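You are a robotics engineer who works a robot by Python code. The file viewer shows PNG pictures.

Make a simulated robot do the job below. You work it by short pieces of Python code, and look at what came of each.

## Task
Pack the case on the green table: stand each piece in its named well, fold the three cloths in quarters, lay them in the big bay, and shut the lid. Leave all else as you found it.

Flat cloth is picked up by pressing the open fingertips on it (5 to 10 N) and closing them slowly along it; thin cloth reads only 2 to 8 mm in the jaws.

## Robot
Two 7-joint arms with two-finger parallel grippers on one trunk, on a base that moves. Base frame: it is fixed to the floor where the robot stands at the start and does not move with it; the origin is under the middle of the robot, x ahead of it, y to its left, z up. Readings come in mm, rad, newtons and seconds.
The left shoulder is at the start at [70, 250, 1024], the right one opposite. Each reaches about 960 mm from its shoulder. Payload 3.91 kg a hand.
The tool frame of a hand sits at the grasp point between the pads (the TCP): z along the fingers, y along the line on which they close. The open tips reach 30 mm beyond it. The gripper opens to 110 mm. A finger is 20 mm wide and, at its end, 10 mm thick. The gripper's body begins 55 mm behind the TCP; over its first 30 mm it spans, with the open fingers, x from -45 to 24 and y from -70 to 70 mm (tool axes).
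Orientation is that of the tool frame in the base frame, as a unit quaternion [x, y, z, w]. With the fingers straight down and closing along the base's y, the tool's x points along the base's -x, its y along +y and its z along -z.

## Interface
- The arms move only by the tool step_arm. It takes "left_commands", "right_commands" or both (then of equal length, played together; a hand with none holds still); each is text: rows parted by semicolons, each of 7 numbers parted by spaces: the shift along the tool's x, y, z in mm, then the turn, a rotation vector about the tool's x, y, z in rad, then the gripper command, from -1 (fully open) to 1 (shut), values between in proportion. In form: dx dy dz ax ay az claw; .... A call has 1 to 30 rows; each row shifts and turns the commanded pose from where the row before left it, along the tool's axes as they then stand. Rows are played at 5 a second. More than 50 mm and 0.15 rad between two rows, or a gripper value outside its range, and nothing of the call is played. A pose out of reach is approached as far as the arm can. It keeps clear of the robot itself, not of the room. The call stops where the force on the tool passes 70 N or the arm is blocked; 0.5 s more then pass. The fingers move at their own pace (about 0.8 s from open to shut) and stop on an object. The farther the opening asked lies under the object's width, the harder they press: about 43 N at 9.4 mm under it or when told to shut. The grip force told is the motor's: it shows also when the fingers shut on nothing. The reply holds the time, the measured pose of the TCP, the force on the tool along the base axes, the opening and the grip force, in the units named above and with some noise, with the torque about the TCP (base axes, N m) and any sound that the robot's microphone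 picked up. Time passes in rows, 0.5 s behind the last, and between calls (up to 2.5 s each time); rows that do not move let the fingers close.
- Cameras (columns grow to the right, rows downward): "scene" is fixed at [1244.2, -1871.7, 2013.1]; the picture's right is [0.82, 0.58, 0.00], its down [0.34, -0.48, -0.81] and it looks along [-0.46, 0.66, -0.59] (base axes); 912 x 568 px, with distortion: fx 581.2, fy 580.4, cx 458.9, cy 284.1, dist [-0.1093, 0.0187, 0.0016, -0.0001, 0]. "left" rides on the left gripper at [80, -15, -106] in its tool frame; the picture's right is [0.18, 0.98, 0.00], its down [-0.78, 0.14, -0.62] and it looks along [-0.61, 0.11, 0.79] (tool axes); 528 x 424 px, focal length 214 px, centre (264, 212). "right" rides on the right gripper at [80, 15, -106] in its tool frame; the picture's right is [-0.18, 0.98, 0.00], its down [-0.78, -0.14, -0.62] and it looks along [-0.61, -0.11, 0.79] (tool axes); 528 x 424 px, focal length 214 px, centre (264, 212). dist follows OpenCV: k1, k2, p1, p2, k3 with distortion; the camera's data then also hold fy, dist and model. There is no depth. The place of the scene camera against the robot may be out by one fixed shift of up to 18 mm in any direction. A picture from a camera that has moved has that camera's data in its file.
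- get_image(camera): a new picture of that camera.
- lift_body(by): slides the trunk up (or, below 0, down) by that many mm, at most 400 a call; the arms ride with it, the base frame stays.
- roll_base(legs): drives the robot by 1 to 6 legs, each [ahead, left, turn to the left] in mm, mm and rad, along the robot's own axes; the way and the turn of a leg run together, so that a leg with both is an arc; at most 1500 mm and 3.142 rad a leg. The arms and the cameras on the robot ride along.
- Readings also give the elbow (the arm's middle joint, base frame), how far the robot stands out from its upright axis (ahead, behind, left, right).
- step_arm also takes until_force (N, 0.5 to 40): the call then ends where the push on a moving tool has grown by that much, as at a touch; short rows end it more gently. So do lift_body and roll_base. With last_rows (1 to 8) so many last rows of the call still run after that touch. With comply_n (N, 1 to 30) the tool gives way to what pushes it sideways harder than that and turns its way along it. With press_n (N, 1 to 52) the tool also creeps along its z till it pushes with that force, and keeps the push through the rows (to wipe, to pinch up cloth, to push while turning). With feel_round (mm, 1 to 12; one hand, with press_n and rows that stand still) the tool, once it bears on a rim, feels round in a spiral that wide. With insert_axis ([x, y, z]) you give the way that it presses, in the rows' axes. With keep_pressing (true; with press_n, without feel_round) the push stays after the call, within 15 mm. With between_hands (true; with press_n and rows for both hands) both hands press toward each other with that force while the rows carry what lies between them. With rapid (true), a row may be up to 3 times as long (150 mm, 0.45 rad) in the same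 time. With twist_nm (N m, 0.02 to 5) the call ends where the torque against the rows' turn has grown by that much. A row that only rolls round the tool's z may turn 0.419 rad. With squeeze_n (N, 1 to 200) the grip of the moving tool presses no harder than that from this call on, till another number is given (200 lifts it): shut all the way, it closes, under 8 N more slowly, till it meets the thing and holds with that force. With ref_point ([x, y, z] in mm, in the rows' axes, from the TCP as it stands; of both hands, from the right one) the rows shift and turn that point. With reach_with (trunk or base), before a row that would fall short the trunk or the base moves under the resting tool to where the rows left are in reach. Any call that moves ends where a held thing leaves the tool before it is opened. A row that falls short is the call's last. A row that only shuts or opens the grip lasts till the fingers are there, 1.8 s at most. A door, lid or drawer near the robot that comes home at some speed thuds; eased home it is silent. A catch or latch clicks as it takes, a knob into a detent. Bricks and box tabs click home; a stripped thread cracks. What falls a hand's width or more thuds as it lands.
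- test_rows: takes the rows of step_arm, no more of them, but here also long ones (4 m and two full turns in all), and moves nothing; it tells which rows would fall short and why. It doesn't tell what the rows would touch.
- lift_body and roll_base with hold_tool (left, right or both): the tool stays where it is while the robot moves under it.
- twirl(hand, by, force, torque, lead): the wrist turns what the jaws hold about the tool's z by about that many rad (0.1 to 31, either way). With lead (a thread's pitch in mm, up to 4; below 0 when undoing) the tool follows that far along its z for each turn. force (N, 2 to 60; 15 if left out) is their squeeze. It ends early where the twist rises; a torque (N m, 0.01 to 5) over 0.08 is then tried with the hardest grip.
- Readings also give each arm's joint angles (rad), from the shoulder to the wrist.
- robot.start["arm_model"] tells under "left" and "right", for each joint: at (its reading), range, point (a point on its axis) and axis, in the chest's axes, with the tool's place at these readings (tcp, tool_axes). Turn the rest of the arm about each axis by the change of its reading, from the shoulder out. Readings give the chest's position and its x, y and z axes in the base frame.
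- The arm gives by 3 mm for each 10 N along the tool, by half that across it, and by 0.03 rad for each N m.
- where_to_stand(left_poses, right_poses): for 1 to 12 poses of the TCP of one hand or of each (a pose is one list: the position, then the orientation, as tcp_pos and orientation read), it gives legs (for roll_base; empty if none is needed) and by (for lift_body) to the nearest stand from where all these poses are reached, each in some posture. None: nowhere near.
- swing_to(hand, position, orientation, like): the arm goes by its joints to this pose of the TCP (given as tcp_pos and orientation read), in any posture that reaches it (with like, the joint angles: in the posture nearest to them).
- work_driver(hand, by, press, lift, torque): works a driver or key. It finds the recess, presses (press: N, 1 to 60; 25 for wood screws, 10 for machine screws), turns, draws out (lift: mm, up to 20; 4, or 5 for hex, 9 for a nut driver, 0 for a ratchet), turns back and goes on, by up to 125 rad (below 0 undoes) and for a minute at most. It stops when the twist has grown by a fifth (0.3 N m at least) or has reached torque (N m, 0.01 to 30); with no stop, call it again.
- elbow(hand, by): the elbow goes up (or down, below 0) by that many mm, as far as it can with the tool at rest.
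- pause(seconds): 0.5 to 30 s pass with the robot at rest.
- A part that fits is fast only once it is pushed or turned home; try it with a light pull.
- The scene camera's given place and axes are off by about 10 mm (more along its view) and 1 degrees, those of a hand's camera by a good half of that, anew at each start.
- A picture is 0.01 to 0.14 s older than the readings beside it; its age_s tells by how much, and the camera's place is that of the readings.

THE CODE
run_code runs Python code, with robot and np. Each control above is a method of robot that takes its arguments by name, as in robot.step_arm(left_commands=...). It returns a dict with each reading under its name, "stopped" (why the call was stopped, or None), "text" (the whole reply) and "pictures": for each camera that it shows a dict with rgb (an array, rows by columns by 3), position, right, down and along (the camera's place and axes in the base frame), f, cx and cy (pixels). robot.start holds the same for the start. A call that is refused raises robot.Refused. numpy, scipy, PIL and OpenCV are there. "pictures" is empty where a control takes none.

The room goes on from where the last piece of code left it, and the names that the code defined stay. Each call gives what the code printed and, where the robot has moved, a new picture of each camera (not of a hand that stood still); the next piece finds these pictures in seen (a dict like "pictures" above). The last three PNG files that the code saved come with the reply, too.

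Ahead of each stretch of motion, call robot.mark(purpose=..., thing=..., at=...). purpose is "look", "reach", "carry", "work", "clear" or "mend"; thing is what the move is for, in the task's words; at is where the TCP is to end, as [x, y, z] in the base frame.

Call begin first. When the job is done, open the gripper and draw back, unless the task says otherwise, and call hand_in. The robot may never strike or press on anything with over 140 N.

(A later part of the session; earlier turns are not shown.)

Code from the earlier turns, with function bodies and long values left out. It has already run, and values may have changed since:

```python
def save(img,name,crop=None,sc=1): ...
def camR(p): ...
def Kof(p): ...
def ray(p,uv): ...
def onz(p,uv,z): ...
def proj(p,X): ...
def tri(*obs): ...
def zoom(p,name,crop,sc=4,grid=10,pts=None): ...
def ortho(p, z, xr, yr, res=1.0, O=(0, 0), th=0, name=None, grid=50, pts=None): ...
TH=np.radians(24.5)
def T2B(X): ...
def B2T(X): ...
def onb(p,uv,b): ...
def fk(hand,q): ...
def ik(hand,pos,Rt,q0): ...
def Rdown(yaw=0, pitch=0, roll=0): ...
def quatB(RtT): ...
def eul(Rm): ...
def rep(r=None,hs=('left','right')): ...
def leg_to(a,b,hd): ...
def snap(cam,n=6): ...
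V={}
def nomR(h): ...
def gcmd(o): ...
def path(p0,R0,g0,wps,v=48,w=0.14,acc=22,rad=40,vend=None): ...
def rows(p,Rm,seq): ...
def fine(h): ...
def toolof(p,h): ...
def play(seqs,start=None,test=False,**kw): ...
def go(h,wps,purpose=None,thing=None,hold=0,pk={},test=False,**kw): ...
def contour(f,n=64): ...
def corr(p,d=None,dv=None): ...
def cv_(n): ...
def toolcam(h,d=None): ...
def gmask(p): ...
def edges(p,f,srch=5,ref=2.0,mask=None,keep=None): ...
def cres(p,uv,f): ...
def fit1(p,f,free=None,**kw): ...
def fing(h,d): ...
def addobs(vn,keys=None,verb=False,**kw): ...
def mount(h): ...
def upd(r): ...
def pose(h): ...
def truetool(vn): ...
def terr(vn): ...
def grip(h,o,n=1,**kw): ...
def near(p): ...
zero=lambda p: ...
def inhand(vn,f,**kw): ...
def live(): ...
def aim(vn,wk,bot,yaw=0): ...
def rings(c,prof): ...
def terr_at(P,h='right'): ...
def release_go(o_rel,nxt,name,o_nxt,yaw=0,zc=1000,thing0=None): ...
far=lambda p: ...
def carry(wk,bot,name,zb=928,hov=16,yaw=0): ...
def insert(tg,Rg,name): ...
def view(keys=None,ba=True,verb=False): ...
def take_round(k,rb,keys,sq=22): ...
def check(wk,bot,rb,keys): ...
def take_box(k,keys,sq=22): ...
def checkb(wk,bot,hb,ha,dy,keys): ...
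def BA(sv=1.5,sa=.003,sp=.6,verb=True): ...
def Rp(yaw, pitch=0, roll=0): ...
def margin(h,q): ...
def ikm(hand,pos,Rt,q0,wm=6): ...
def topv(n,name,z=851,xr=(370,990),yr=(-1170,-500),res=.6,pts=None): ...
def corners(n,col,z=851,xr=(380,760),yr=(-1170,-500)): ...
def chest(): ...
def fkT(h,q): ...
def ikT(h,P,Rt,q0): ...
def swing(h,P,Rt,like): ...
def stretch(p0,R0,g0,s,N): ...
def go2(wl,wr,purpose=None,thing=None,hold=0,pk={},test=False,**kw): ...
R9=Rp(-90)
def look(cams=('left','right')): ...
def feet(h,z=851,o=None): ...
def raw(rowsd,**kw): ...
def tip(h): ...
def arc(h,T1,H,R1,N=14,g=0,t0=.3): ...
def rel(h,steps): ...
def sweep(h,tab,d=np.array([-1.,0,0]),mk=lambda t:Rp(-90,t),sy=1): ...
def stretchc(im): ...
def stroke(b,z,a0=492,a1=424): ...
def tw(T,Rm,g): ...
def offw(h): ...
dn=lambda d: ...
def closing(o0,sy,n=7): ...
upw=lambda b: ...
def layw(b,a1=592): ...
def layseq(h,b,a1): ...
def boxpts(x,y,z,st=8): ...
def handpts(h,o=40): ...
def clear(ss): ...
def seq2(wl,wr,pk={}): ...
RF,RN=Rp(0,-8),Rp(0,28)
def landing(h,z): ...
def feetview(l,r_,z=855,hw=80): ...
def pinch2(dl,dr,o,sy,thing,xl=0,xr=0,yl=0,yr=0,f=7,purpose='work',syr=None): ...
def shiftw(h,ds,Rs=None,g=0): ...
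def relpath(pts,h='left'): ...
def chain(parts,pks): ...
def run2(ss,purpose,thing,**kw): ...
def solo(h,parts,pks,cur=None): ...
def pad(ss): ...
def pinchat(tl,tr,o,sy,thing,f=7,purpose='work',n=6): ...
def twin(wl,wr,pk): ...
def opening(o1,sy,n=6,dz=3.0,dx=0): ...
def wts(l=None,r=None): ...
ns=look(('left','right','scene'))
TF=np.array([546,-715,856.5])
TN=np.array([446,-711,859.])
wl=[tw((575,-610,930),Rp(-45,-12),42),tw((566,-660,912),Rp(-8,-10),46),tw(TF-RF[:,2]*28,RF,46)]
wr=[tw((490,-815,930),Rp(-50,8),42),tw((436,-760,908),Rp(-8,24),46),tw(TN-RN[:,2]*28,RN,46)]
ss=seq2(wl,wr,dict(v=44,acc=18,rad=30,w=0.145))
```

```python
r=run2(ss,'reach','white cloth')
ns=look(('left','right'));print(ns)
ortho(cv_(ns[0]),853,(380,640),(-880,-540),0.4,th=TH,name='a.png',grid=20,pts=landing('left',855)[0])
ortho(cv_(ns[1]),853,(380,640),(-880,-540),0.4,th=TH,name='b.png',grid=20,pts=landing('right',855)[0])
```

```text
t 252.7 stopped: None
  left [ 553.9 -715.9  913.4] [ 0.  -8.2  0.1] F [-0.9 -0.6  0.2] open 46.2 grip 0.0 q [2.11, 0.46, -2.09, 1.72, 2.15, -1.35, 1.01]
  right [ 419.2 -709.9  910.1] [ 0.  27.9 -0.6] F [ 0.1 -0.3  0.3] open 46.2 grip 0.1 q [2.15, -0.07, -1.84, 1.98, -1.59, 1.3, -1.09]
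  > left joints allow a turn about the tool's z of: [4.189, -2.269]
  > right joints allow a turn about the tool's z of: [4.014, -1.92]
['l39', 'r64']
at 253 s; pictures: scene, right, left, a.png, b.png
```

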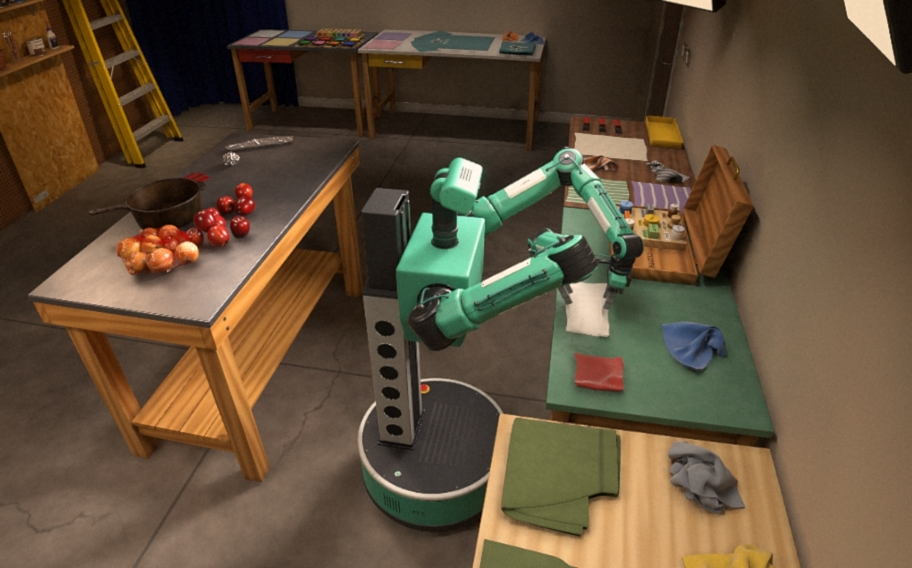

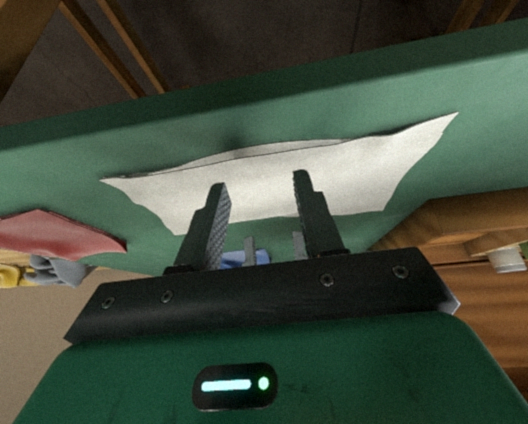

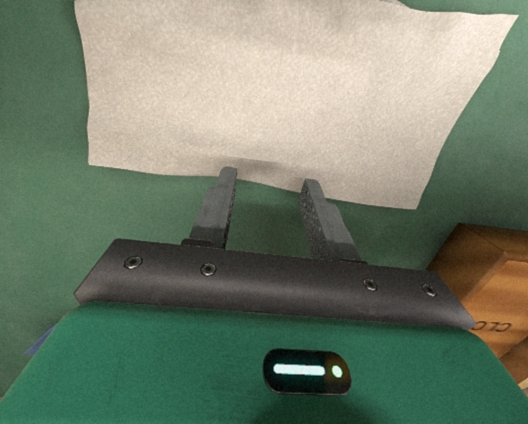

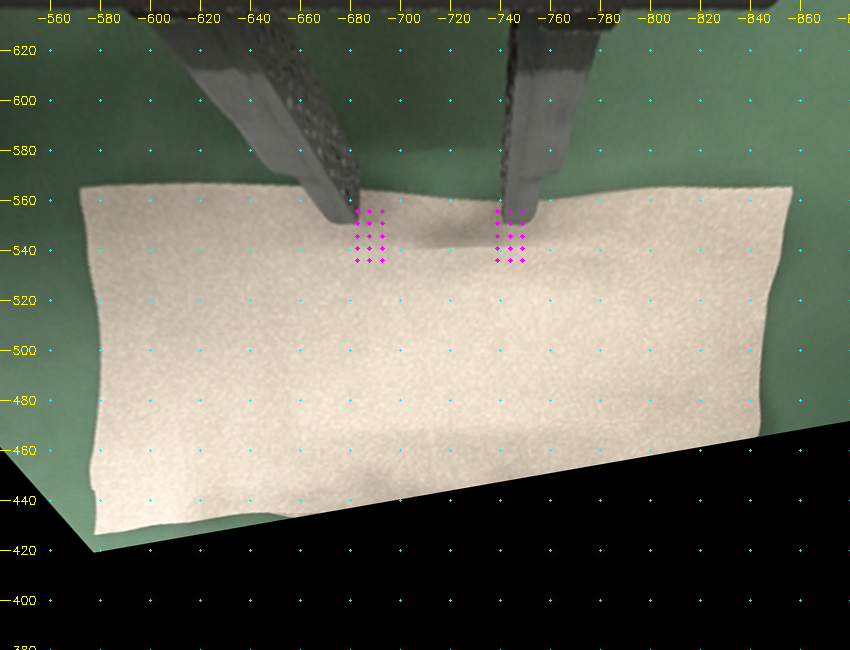

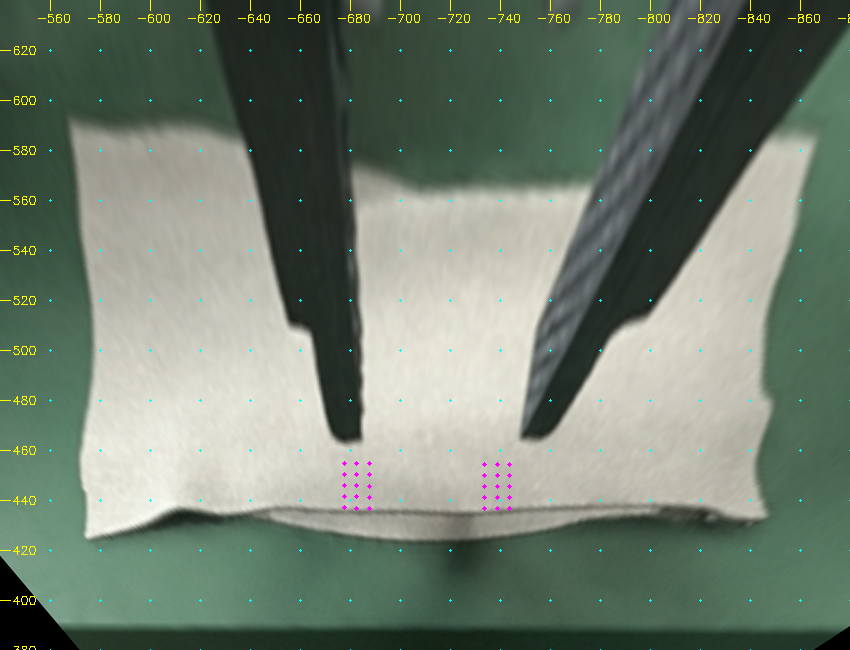

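```python
TF=np.array([546.5,-715,856.5]);TN=np.array([448.5,-710.5,859.])
r=pinchat((TF,RF),(TN,RN),46,{'left':-23,'right':-23},'white cloth',f=7,purpose='work',n=7)
ns=look(('left','right'));print(ns,tip('left').round(1),tip('right').round(1))
ortho(cv_(ns[0]),853,(380,640),(-880,-540),0.4,th=TH,name='a.png',grid=20)
ortho(cv_(ns[1]),853,(380,640),(-880,-540),0.4,th=TH,name='b.png',grid=20)
```

```text
t 254.2 stopped: None
  left [ 549.8 -714.7  885.3] [-0.  -7.5  0. ] F [-0.7  0.1  8.3] open 46.2 grip 0.1 q [2.07, 0.47, -2.1, 1.75, 2.09, -1.3, 1.04]
  right [ 434.8 -710.5  885.6] [-0.4 28.1  0.4] F [-2.2 -1.3  8.4] open 46.2 grip 0.0 q [2.11, -0.07, -1.89, 1.96, -1.66, 1.26, -1.08]
  > left joints allow a turn about the tool's z of: [4.189, -2.269]
  > right joints allow a turn about the tool's z of: [4.363, -1.92]
t 256.3 stopped: None
  left [ 550.  -737.8  885.1] [-0.1 -7.3  0.1] F [-0.8  0.6  6.6] open 3.4 grip 32.4 q [2.06, 0.42, -2.08, 1.73, 2.1, -1.3, 1.07]
  right [ 434.9 -733.5  885.7] [-0.1 28.2  0.6] F [-0.   1.9  7.9] open 7.0 grip 5.3 q [2.12, -0.01, -1.9, 2.03, -1.68, 1.25, -1.07]
  > left joints allow a turn about the tool's z of: [4.189, -2.269]
  > right joints allow a turn about the tool's z of: [4.363, -1.92]
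['l40', 'r65'] [ 546.2 -737.7  855.4] [ 449.1 -733.2  859.3]
at 256 s; pictures: scene, right, left, a.png, b.png
```

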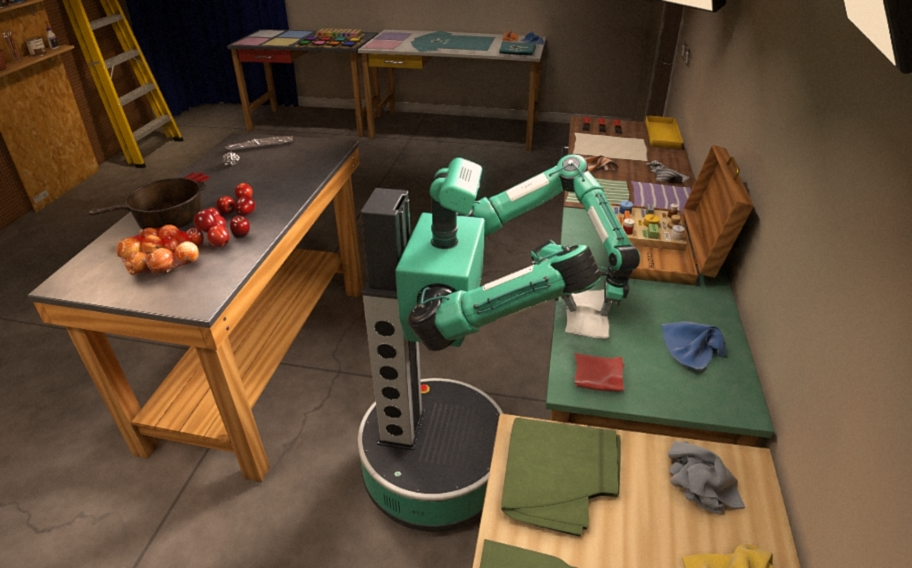

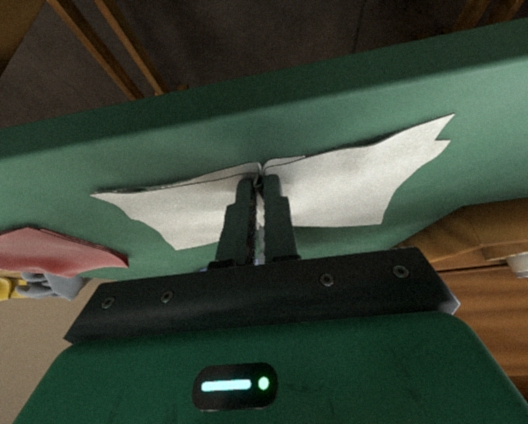

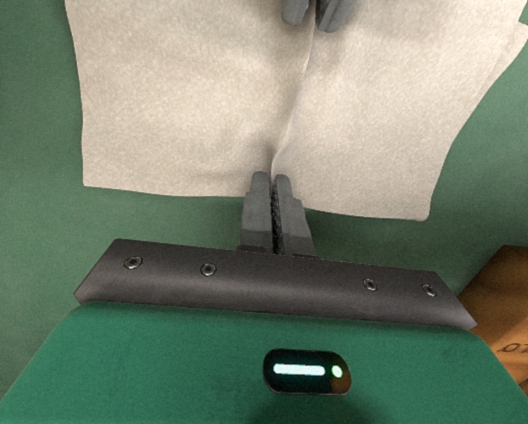

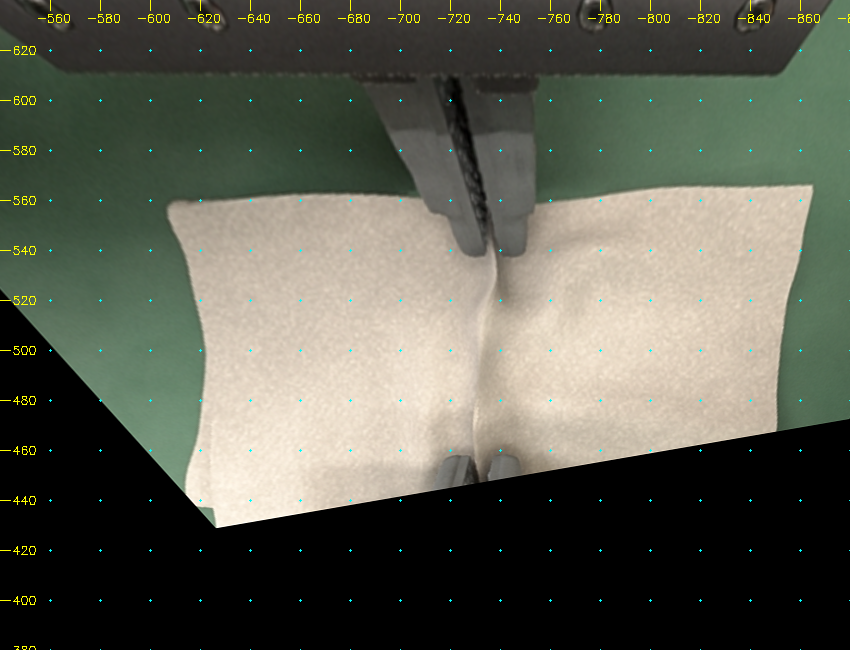

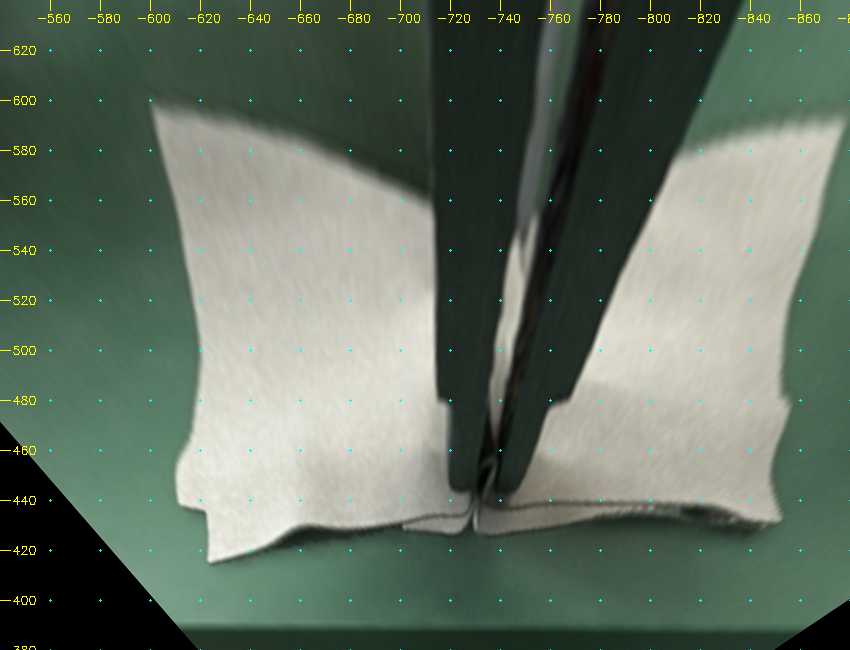

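```python
x=robot.get_image(camera='right');print({k:x[k] for k in x if 'opening' in k or 'finger' in k})
off=tip('right')-tip('left');print(off)
def fw(P,roll=0,rn=0,g=0,off=off):
    P=np.array(P,float);return tw(P,Rp(0,-8,roll),g),tw(P+off,Rp(0,28,roll+rn),g)
W=[fw((546,-738,900)),fw((546,-740,990))]
ss=twin([w[0] for w in W],[w[1] for w in W],dict(v=28,acc=9,rad=30));print(len(ss['left']),clear(ss));play(ss,test=True)
```

```text
{}
[-97.1   4.5   3.9]
8 [25 25 26 26 26 26 26 26]
every row is in reach
at 256 s; pictures: scene
```

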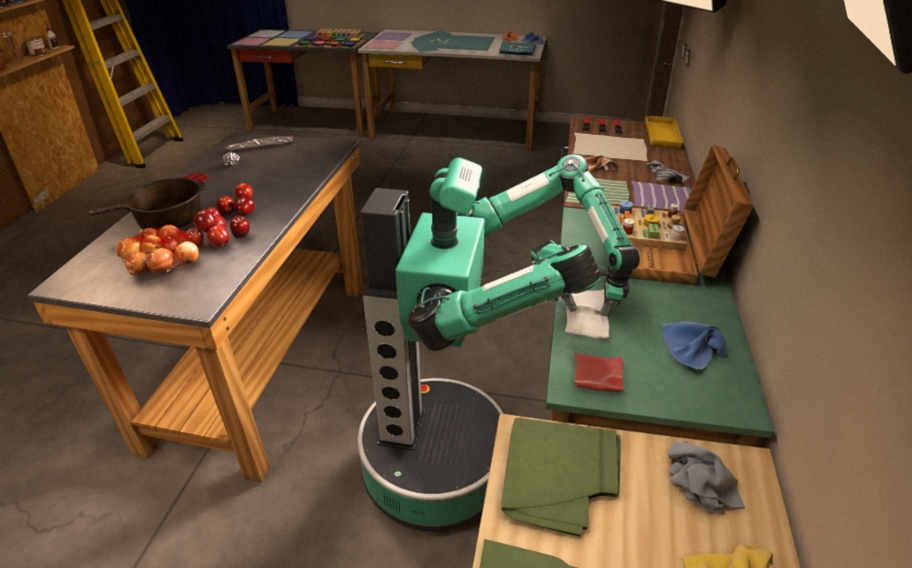

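```python
ss={h:[(pose(h)[0]+[0,0,2],pose(h)[1],0)]+s for h,s in ss.items()}
r=run2(ss,'work','white cloth')
ns=look(('left','right','scene'));print(ns)
zoom(V[ns[2]],'a.png',(520,230,700,400),5,20)
```

```text
t 258.6 stopped: None
  left [ 550.7 -739.6 1016.9] [-0.2 -8.4 -0.1] F [-1.1 -0.3 -0.2] open 3.4 grip 32.8 q [2.2, 0.42, -1.97, 1.61, 2.26, -1.53, 1.01]
  right [ 435.8 -736.2 1017.3] [-0.1 28.1 -0.1] F [-0.  -0.3 -0.1] open 2.9 grip 40.8 q [2.26, 0.08, -1.71, 1.94, -1.43, 1.4, -1.29]
  > left joints allow a turn about the tool's z of: [4.189, -2.269]
  > right joints allow a turn about the tool's z of: [4.712, -1.571]
['l41', 'r66', 's23']
at 259 s; pictures: scene, right, left, a.png
```

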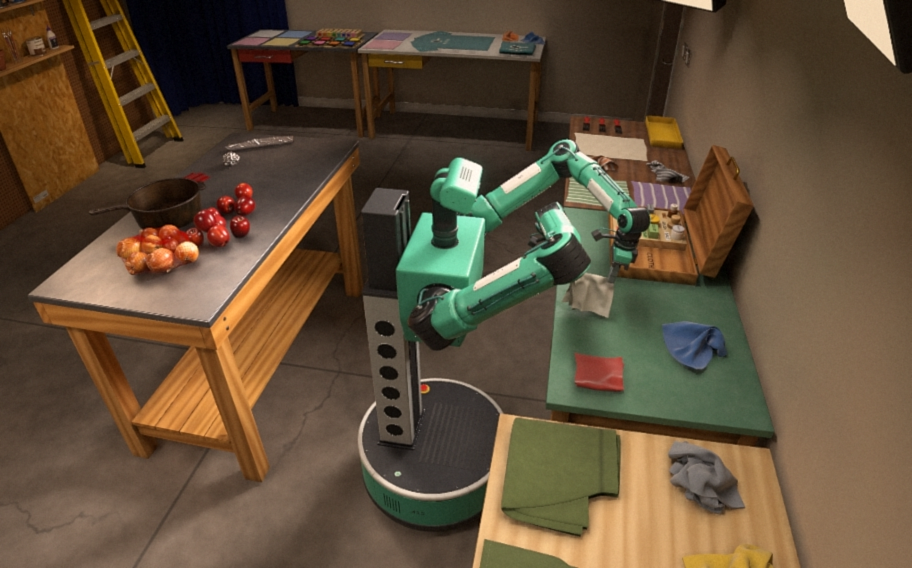

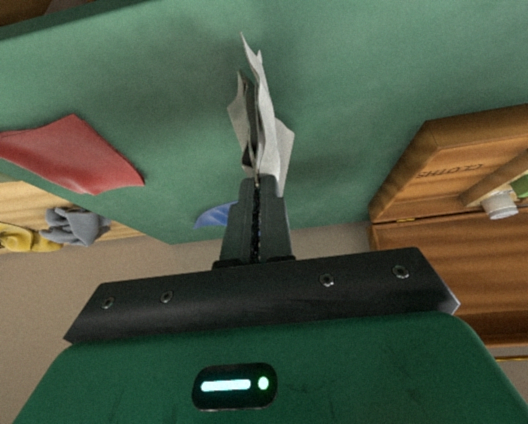

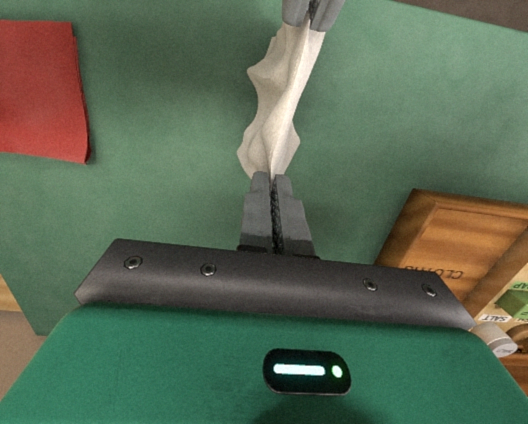

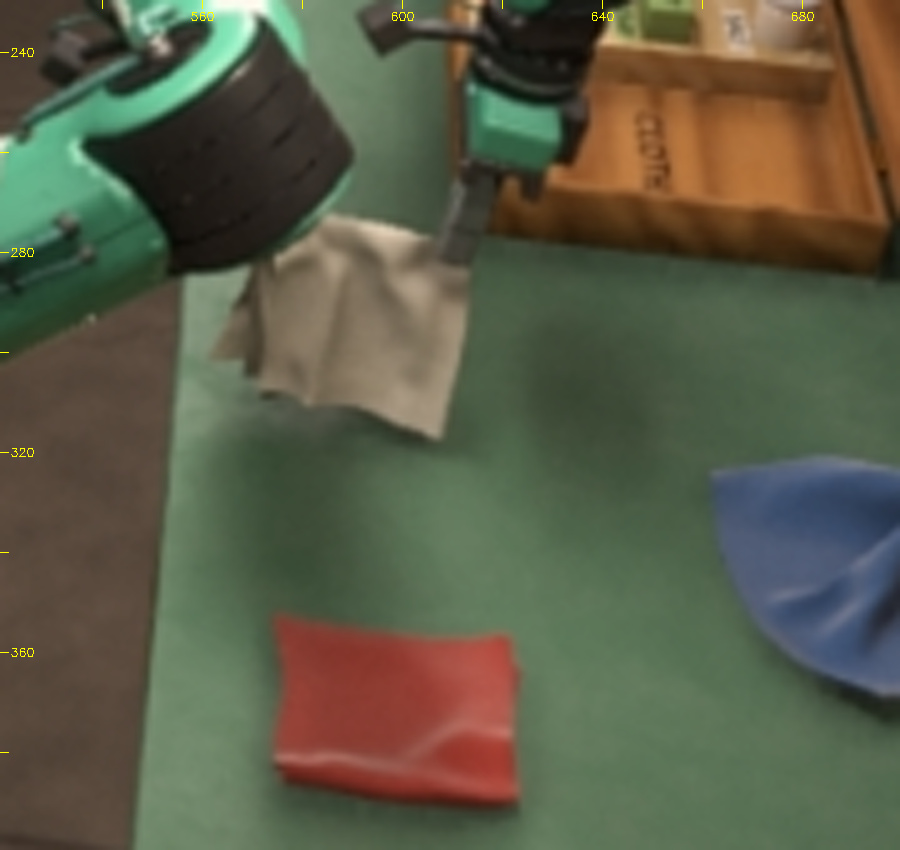

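```python
o2=np.array([-101,3,3.5]);o3=np.array([-101,0,3.5])
W=[fw((548,-690,966),off=o2),fw((548,-622,902),0,2,off=o2),fw((548,-572,872),-4,8,off=o3),fw((548,-538,863),-8,13,off=o3)]
ss=twin([w[0] for w in W],[w[1] for w in W],dict(v=26,acc=10,rad=30));print(len(ss['left']),clear(ss));play(ss,test=True)
print([ (s[0]+s[1][:,2]*30).round().tolist() for s in ss['right']][-3:])
```

```text
12 [28 28 29 29 30 29 29 29 29 28 27 27]
every row is in reach
[[447.0, -558.0, 872.0], [447.0, -544.0, 868.0], [447.0, -538.0, 866.0]]
at 259 s; pictures: scene
```

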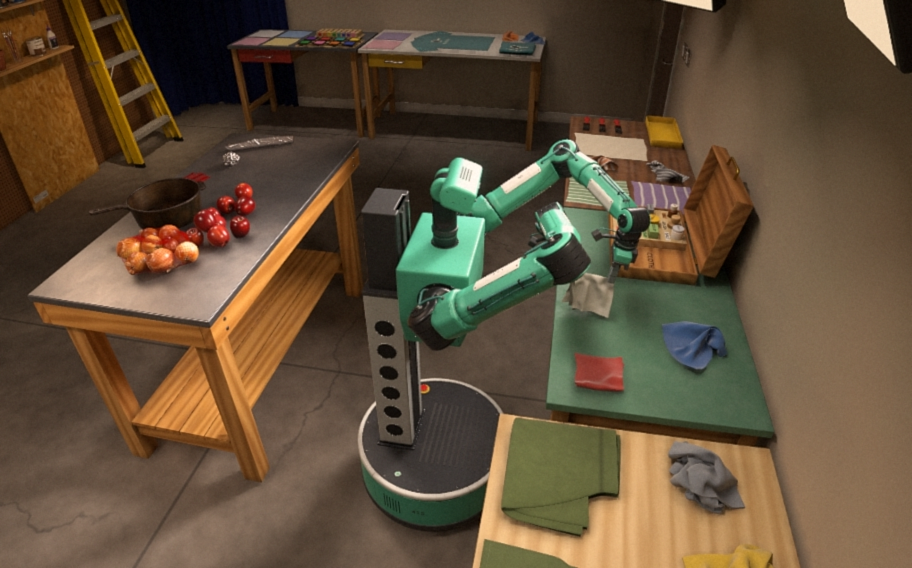

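```python
W=[fw((548,-690,966),off=o2),fw((548,-622,902),0,0,off=o2),fw((548,-572,872),0,3,off=o3),fw((548,-538,863),0,5,off=o3)]
ss=twin([w[0] for w in W],[w[1] for w in W],dict(v=26,acc=10,rad=30));print(len(ss['left']),clear(ss))
r=run2(ss,'work','white cloth')
ns=look(('left','right','scene'));print(ns)
ortho(cv_(ns[0]),856,(380,620),(-740,-480),0.35,th=TH,name='a.png',grid=20)
ortho(cv_(ns[1]),856,(380,620),(-740,-480),0.35,th=TH,name='b.png',grid=20)
```

```text
12 [27 28 29 29 29 29 29 29 29 29 29 29]
t 262.9 stopped: None
  left [ 550.8 -537.9  892.2] [ 0.2 -8.2 -0.1] F [-4.6 -0.3  0.4] open 3.4 grip 31.5 q [2.12, 0.83, -2.17, 1.78, 2.0, -1.44, 0.77]
  right [ 433.4 -539.5  892.6] [-2.7 27.8  5.4] F [ 2.9 -0.9  0.8] open 2.9 grip 40.5 q [1.86, -0.38, -1.69, 1.48, -1.77, 1.45, -1.2]
  > left joints allow a turn about the tool's z of: [3.84, -2.269]
  > right joints allow a turn about the tool's z of: [4.363, -1.047]
['l42', 'r67', 's24']
at 263 s; pictures: scene, right, left, a.png, b.png
```

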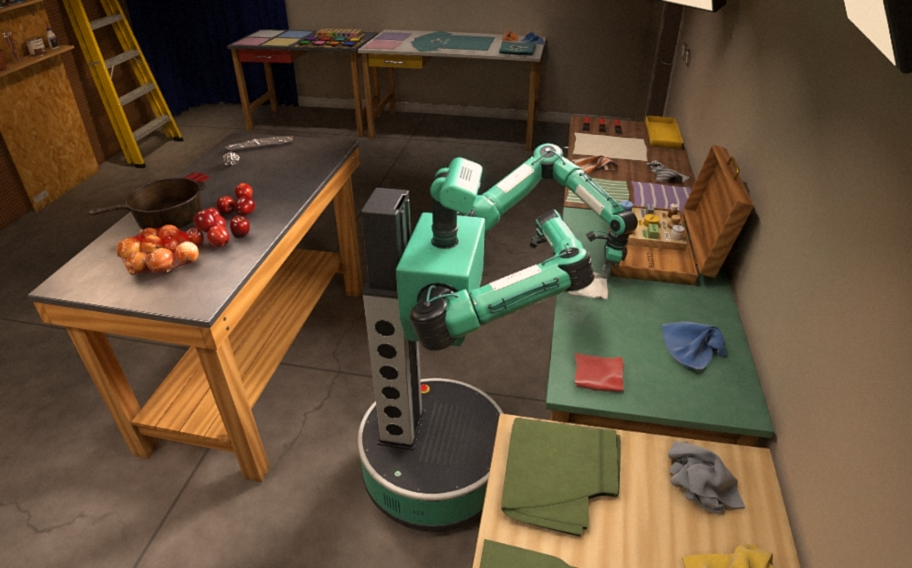

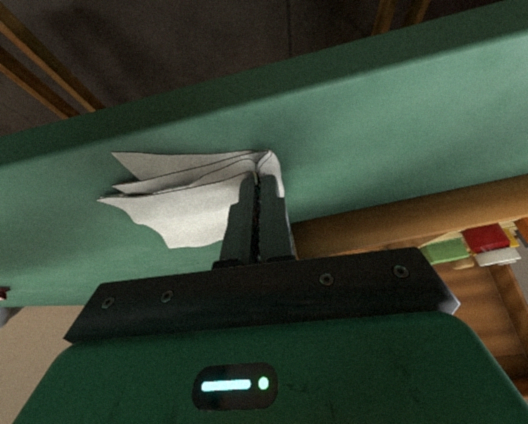

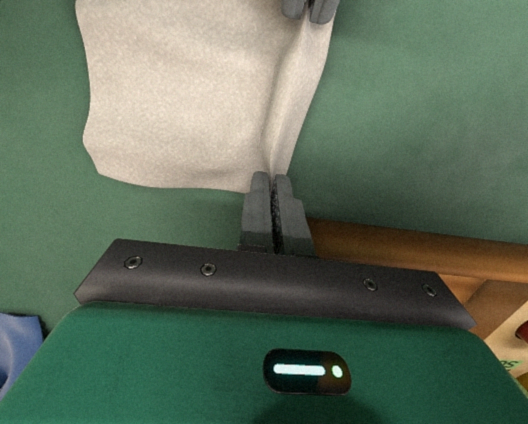

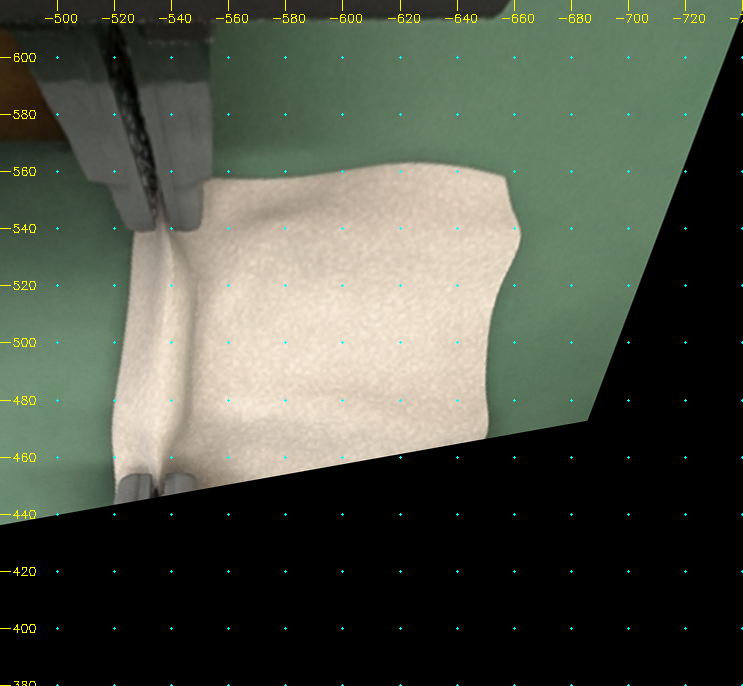

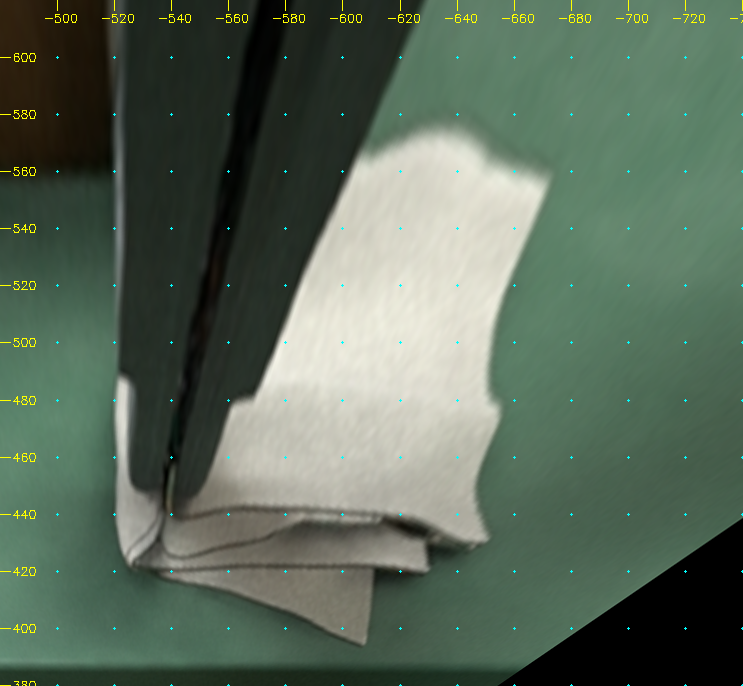

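```python
ortho(cv_('r57'),853,(680,960),(-1020,-680),0.4,th=TH,name='a.png',grid=20)
ortho(cv_('s24'),853,(680,960),(-1020,-680),0.4,th=TH,name='b.png',grid=20)
zoom(V['r57'],'c.png',(250,10,380,190),6,10)
```

```text
at 263 s; pictures: a.png, b.png, c.png
```

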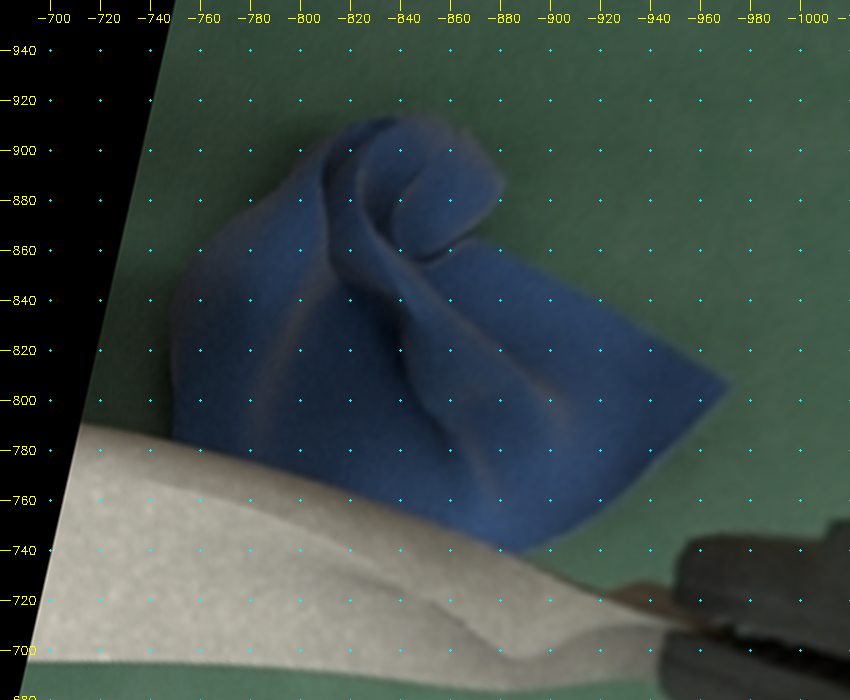

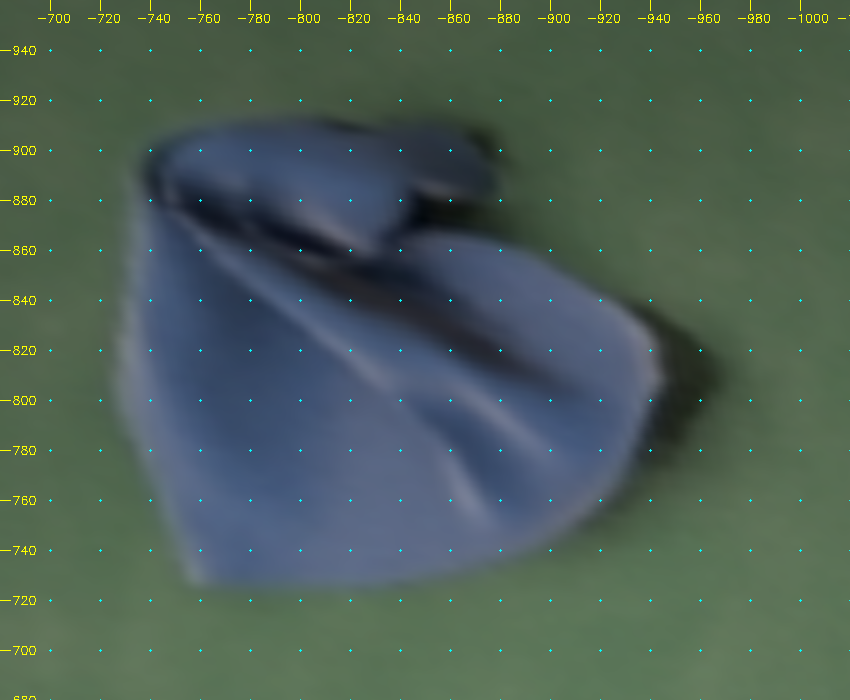

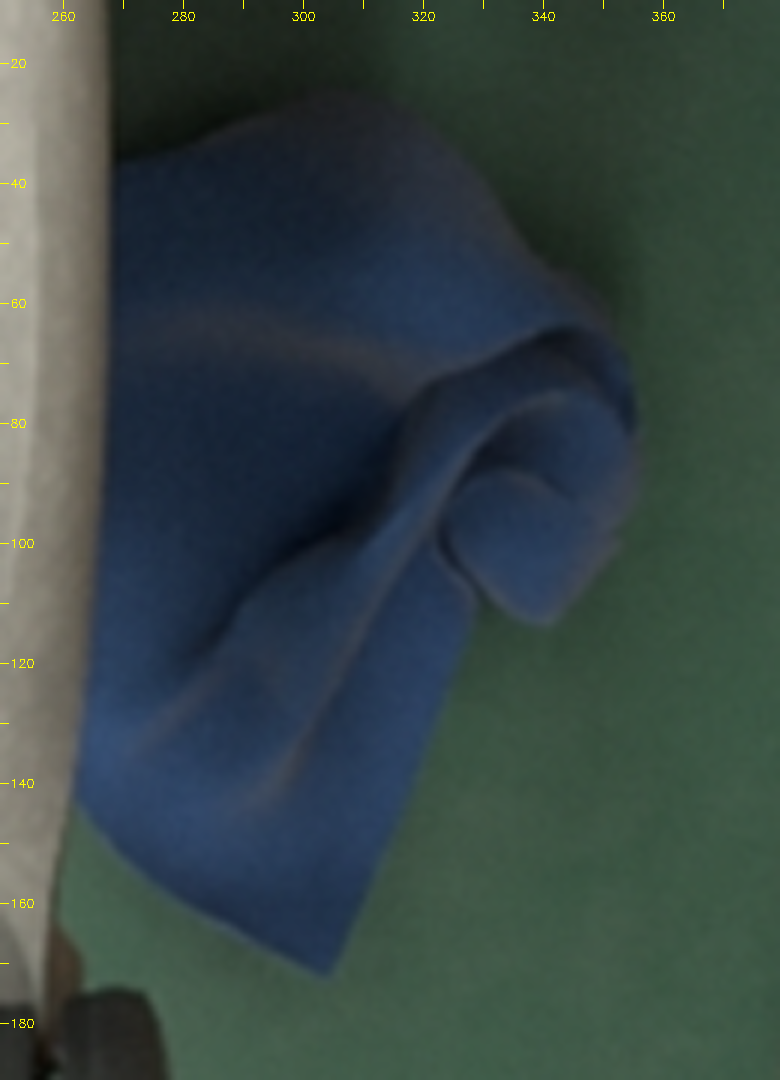

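```python
RA=Rp(-84,0);RB=Rdown(47.5,10)
TA=np.array([761,-764,854.]);TB=np.array([790,-934,855.])
Rl,Rr=pose('left')[1],pose('right')[1];Tl,Tr=tip('left'),tip('right')
rel={'left':[tw(Tl+[0,0,1],Rl,8),tw(Tl+[0,0,2.5],Rl,18)],'right':[tw(Tr+[0,0,1],Rr,8),tw(Tr+[0,0,2.5],Rr,18)]}
sl=path(*rel['left'][-1],[tw(Tl+[4,0,45],Rl,22),tw((680,-610,935),Rp(-40,-4),40),tw(TA+[0,0,50],RA,40)],v=40,acc=14,rad=40,w=0.14)
sr=path(*rel['right'][-1],[tw(Tr+[-10,-4,42],Rr,22),tw((500,-760,935),Rp(8,24),40),tw((690,-925,935),Rdown(35,14),40),tw(TB-RB[:,2]*55,RB,40)],v=46,acc=14,rad=60,w=0.14)
print(len(sl),len(sr))
ss=pad({'left':rel['left']+sl,'right':rel['right']+sr});print(clear(ss));play(ss,test=True)
```

```text
14 16
[ 27  27  32  42  43  51  69 104 111 110 101  87  68  51  46  52  59  61]
right hand would fall short: row 16, 17, 18 (row 16: joint 7 at its end (1 is at the shoulder); short by 17.0 mm and 0.035 rad; another posture of the arm reaches the last pose; with reach_with the robot looks for a place from which the rows are in reach)
at 263 s; pictures: scene
```

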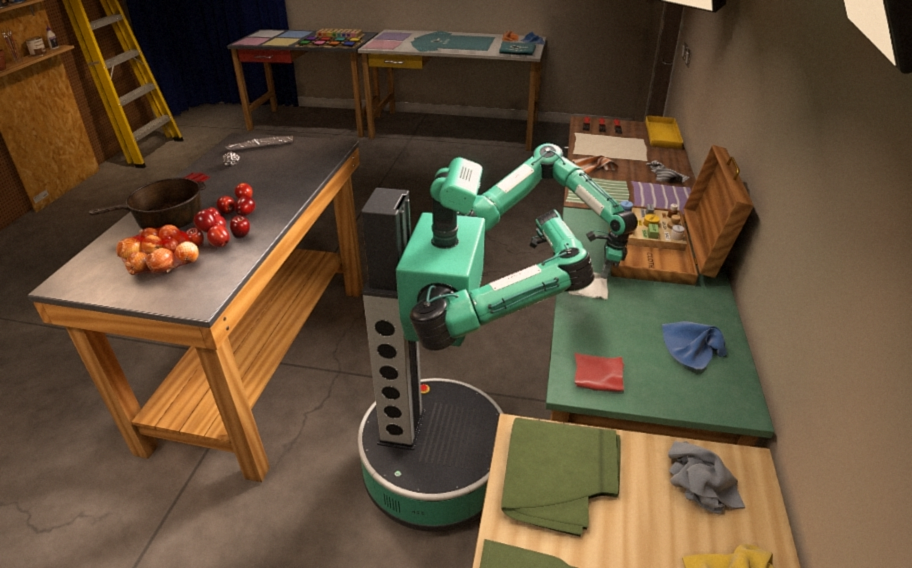

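```python
RB=Rdown(-32,11);TB=np.array([816,-928,855.])
sr=path(*rel['right'][-1],[tw(Tr+[-10,-4,42],Rr,22),tw((500,-770,935),Rp(-6,24),40),tw((700,-935,935),Rdown(-24,14),40),tw(TB-RB[:,2]*55,RB,40)],v=46,acc=14,rad=60,w=0.14)
ss=pad({'left':rel['left']+sl,'right':rel['right']+sr});print(clear(ss));play(ss,test=True)
print(clear({'left':[tw(TA,RA,40),tw(TA+[20,2,0],RA,0)],'right':[tw(TB,RB,40),tw(TB+[10,17,0],RB,0)]}))
```

```text
[ 27  27  32  43  44  47  64  99 106 105  89  64  41  38  30  21  17   6   7]
every row is in reach
[13  1]
at 263 s; pictures: scene
```

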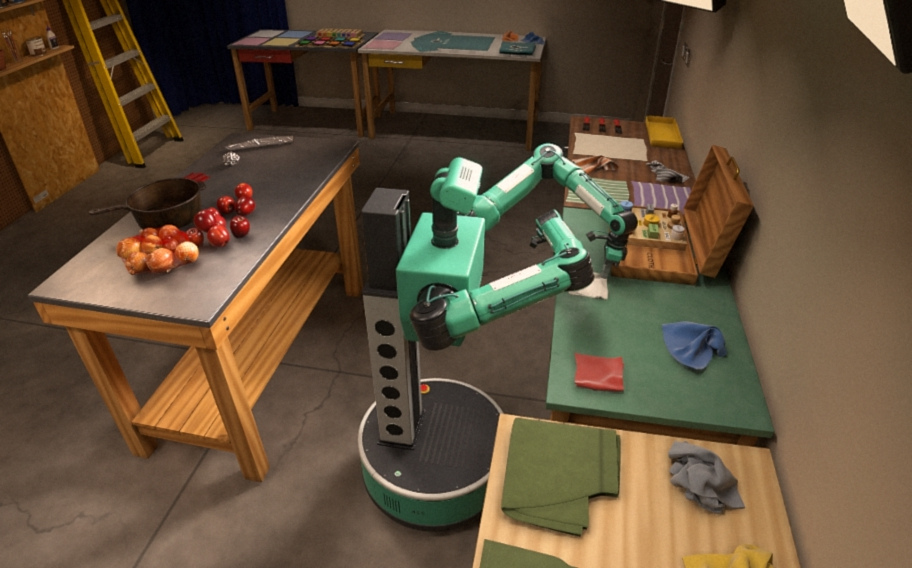

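```python
for pa in (12,18,24):
  for pb in (4,8,11):
    RA=Rdown(-84,pa);RB=Rdown(-32,pb);TA=np.array([761,-769,855.])
    c=clear({'left':[tw(TA,RA,40),tw(TA-RA[:,1]*20,RA,0)],'right':[tw(TB,RB,40),tw(TB-RB[:,1]*20,RB,0)]})
    ql=ikT('left',tw(TA,RA,0)[0],RA,[2.0,.5,-1.9,1.3,1.8,-1.5,-.7]);qr=ikT('right',tw(TB,RB,0)[0],RB,[2,.2,-2,1,-1.1,1.3,-1.5])
    print(pa,pb,c,np.round(ql[0],2).tolist(),np.round(qr[0],2).tolist(),round(qr[1],1))
```

```text
12 4 [42 58] [1.73, 0.22, -1.78, 0.93, 1.95, -1.38, -0.81] [1.72, 0.07, -1.88, 0.59, -1.3, 1.5, -2.07] 0.0
12 8 [36 51] [1.73, 0.22, -1.78, 0.93, 1.95, -1.38, -0.81] [1.77, 0.09, -1.98, 0.7, -1.26, 1.42, -2.0] 0.0
12 11 [32 47] [1.73, 0.22, -1.78, 0.93, 1.95, -1.38, -0.81] [1.81, 0.09, -2.06, 0.76, -1.25, 1.36, -1.96] 0.0
18 4 [52 67] [1.71, 0.27, -1.74, 0.97, 1.98, -1.32, -0.83] [1.72, 0.07, -1.88, 0.59, -1.3, 1.5, -2.07] 0.0
18 8 [45 61] [1.71, 0.27, -1.74, 0.97, 1.98, -1.32, -0.83] [1.77, 0.09, -1.98, 0.7, -1.26, 1.42, -2.0] 0.0
18 11 [41 57] [1.71, 0.27, -1.74, 0.97, 1.98, -1.32, -0.83] [1.81, 0.09, -2.06, 0.76, -1.25, 1.36, -1.96] 0.0
24 4 [61 76] [1.68, 0.32, -1.7, 1.01, 2.02, -1.26, -0.86] [1.72, 0.07, -1.88, 0.59, -1.3, 1.5, -2.07] 0.0
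24 8 [55 70] [1.68, 0.32, -1.7, 1.01, 2.02, -1.26, -0.86] [1.77, 0.09, -1.98, 0.7, -1.26, 1.42, -2.0] 0.0
24 11 [51 66] [1.68, 0.32, -1.7, 1.01, 2.02, -1.26, -0.86] [1.81, 0.09, -2.06, 0.76, -1.25, 1.36, -1.96] 0.0
at 263 s; pictures: none, as the robot has not moved
```

```python
RA=Rdown(-84,14);RB=Rdown(-32,8);TA=np.array([761,-768,855.])
sl=path(*rel['left'][-1],[tw(Tl+[4,0,45],Rl,22),tw((680,-610,935),Rdown(-40,2),40),tw(TA-RA[:,2]*50,RA,40)],v=40,acc=14,rad=40,w=0.14)
sr=path(*rel['right'][-1],[tw(Tr+[-10,-4,42],Rr,22),tw((500,-770,935),Rp(-6,24),40),tw((700,-940,935),Rdown(-24,12),40),tw(TB-RB[:,2]*55,RB,40)],v=46,acc=14,rad=60,w=0.14)
ss=pad({'left':rel['left']+sl,'right':rel['right']+sr});print(clear(ss))
r=run2(ss,'reach','blue cloth')
ns=look(('left','right','scene'));print(ns)
ortho(cv_(ns[0]),853,(680,900),(-900,-680),0.3,th=TH,name='a.png',grid=20,pts=landing('left',854)[0])
ortho(cv_(ns[1]),853,(700,920),(-1020,-800),0.3,th=TH,name='b.png',grid=20,pts=landing('right',854)[0])
ortho(cv_(ns[2]),853,(380,950),(-1100,-450),0.7,th=TH,name='c.png')
```

```text
[ 27  27  31  41  39  37  53  84  95 102  92  75  74  74  71  70  53  50  49]
t 267.7 stopped: None
  left [ 760.2 -749.2  933.6] [-84.2  14.    0.2] F [-0.9 -0.3  0.3] open 41.0 grip 0.2 q [1.8, 0.27, -1.77, 0.96, 2.0, -1.41, -0.82]
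  right [ 807.2 -920.9  936.2] [-31.8   7.7   0.2] F [-0.2 -0.4  0.2] open 39.1 grip 0.0 q [1.75, 0.12, -1.66, 0.72, -1.52, 1.6, -1.97]
  > left joints allow a turn about the tool's z of: [2.094, -4.014]
  > right joints allow a turn about the tool's z of: [4.887, -0.873]
['l43', 'r68', 's25']
at 268 s; pictures: scene, right, left, a.png, b.png, c.png
```

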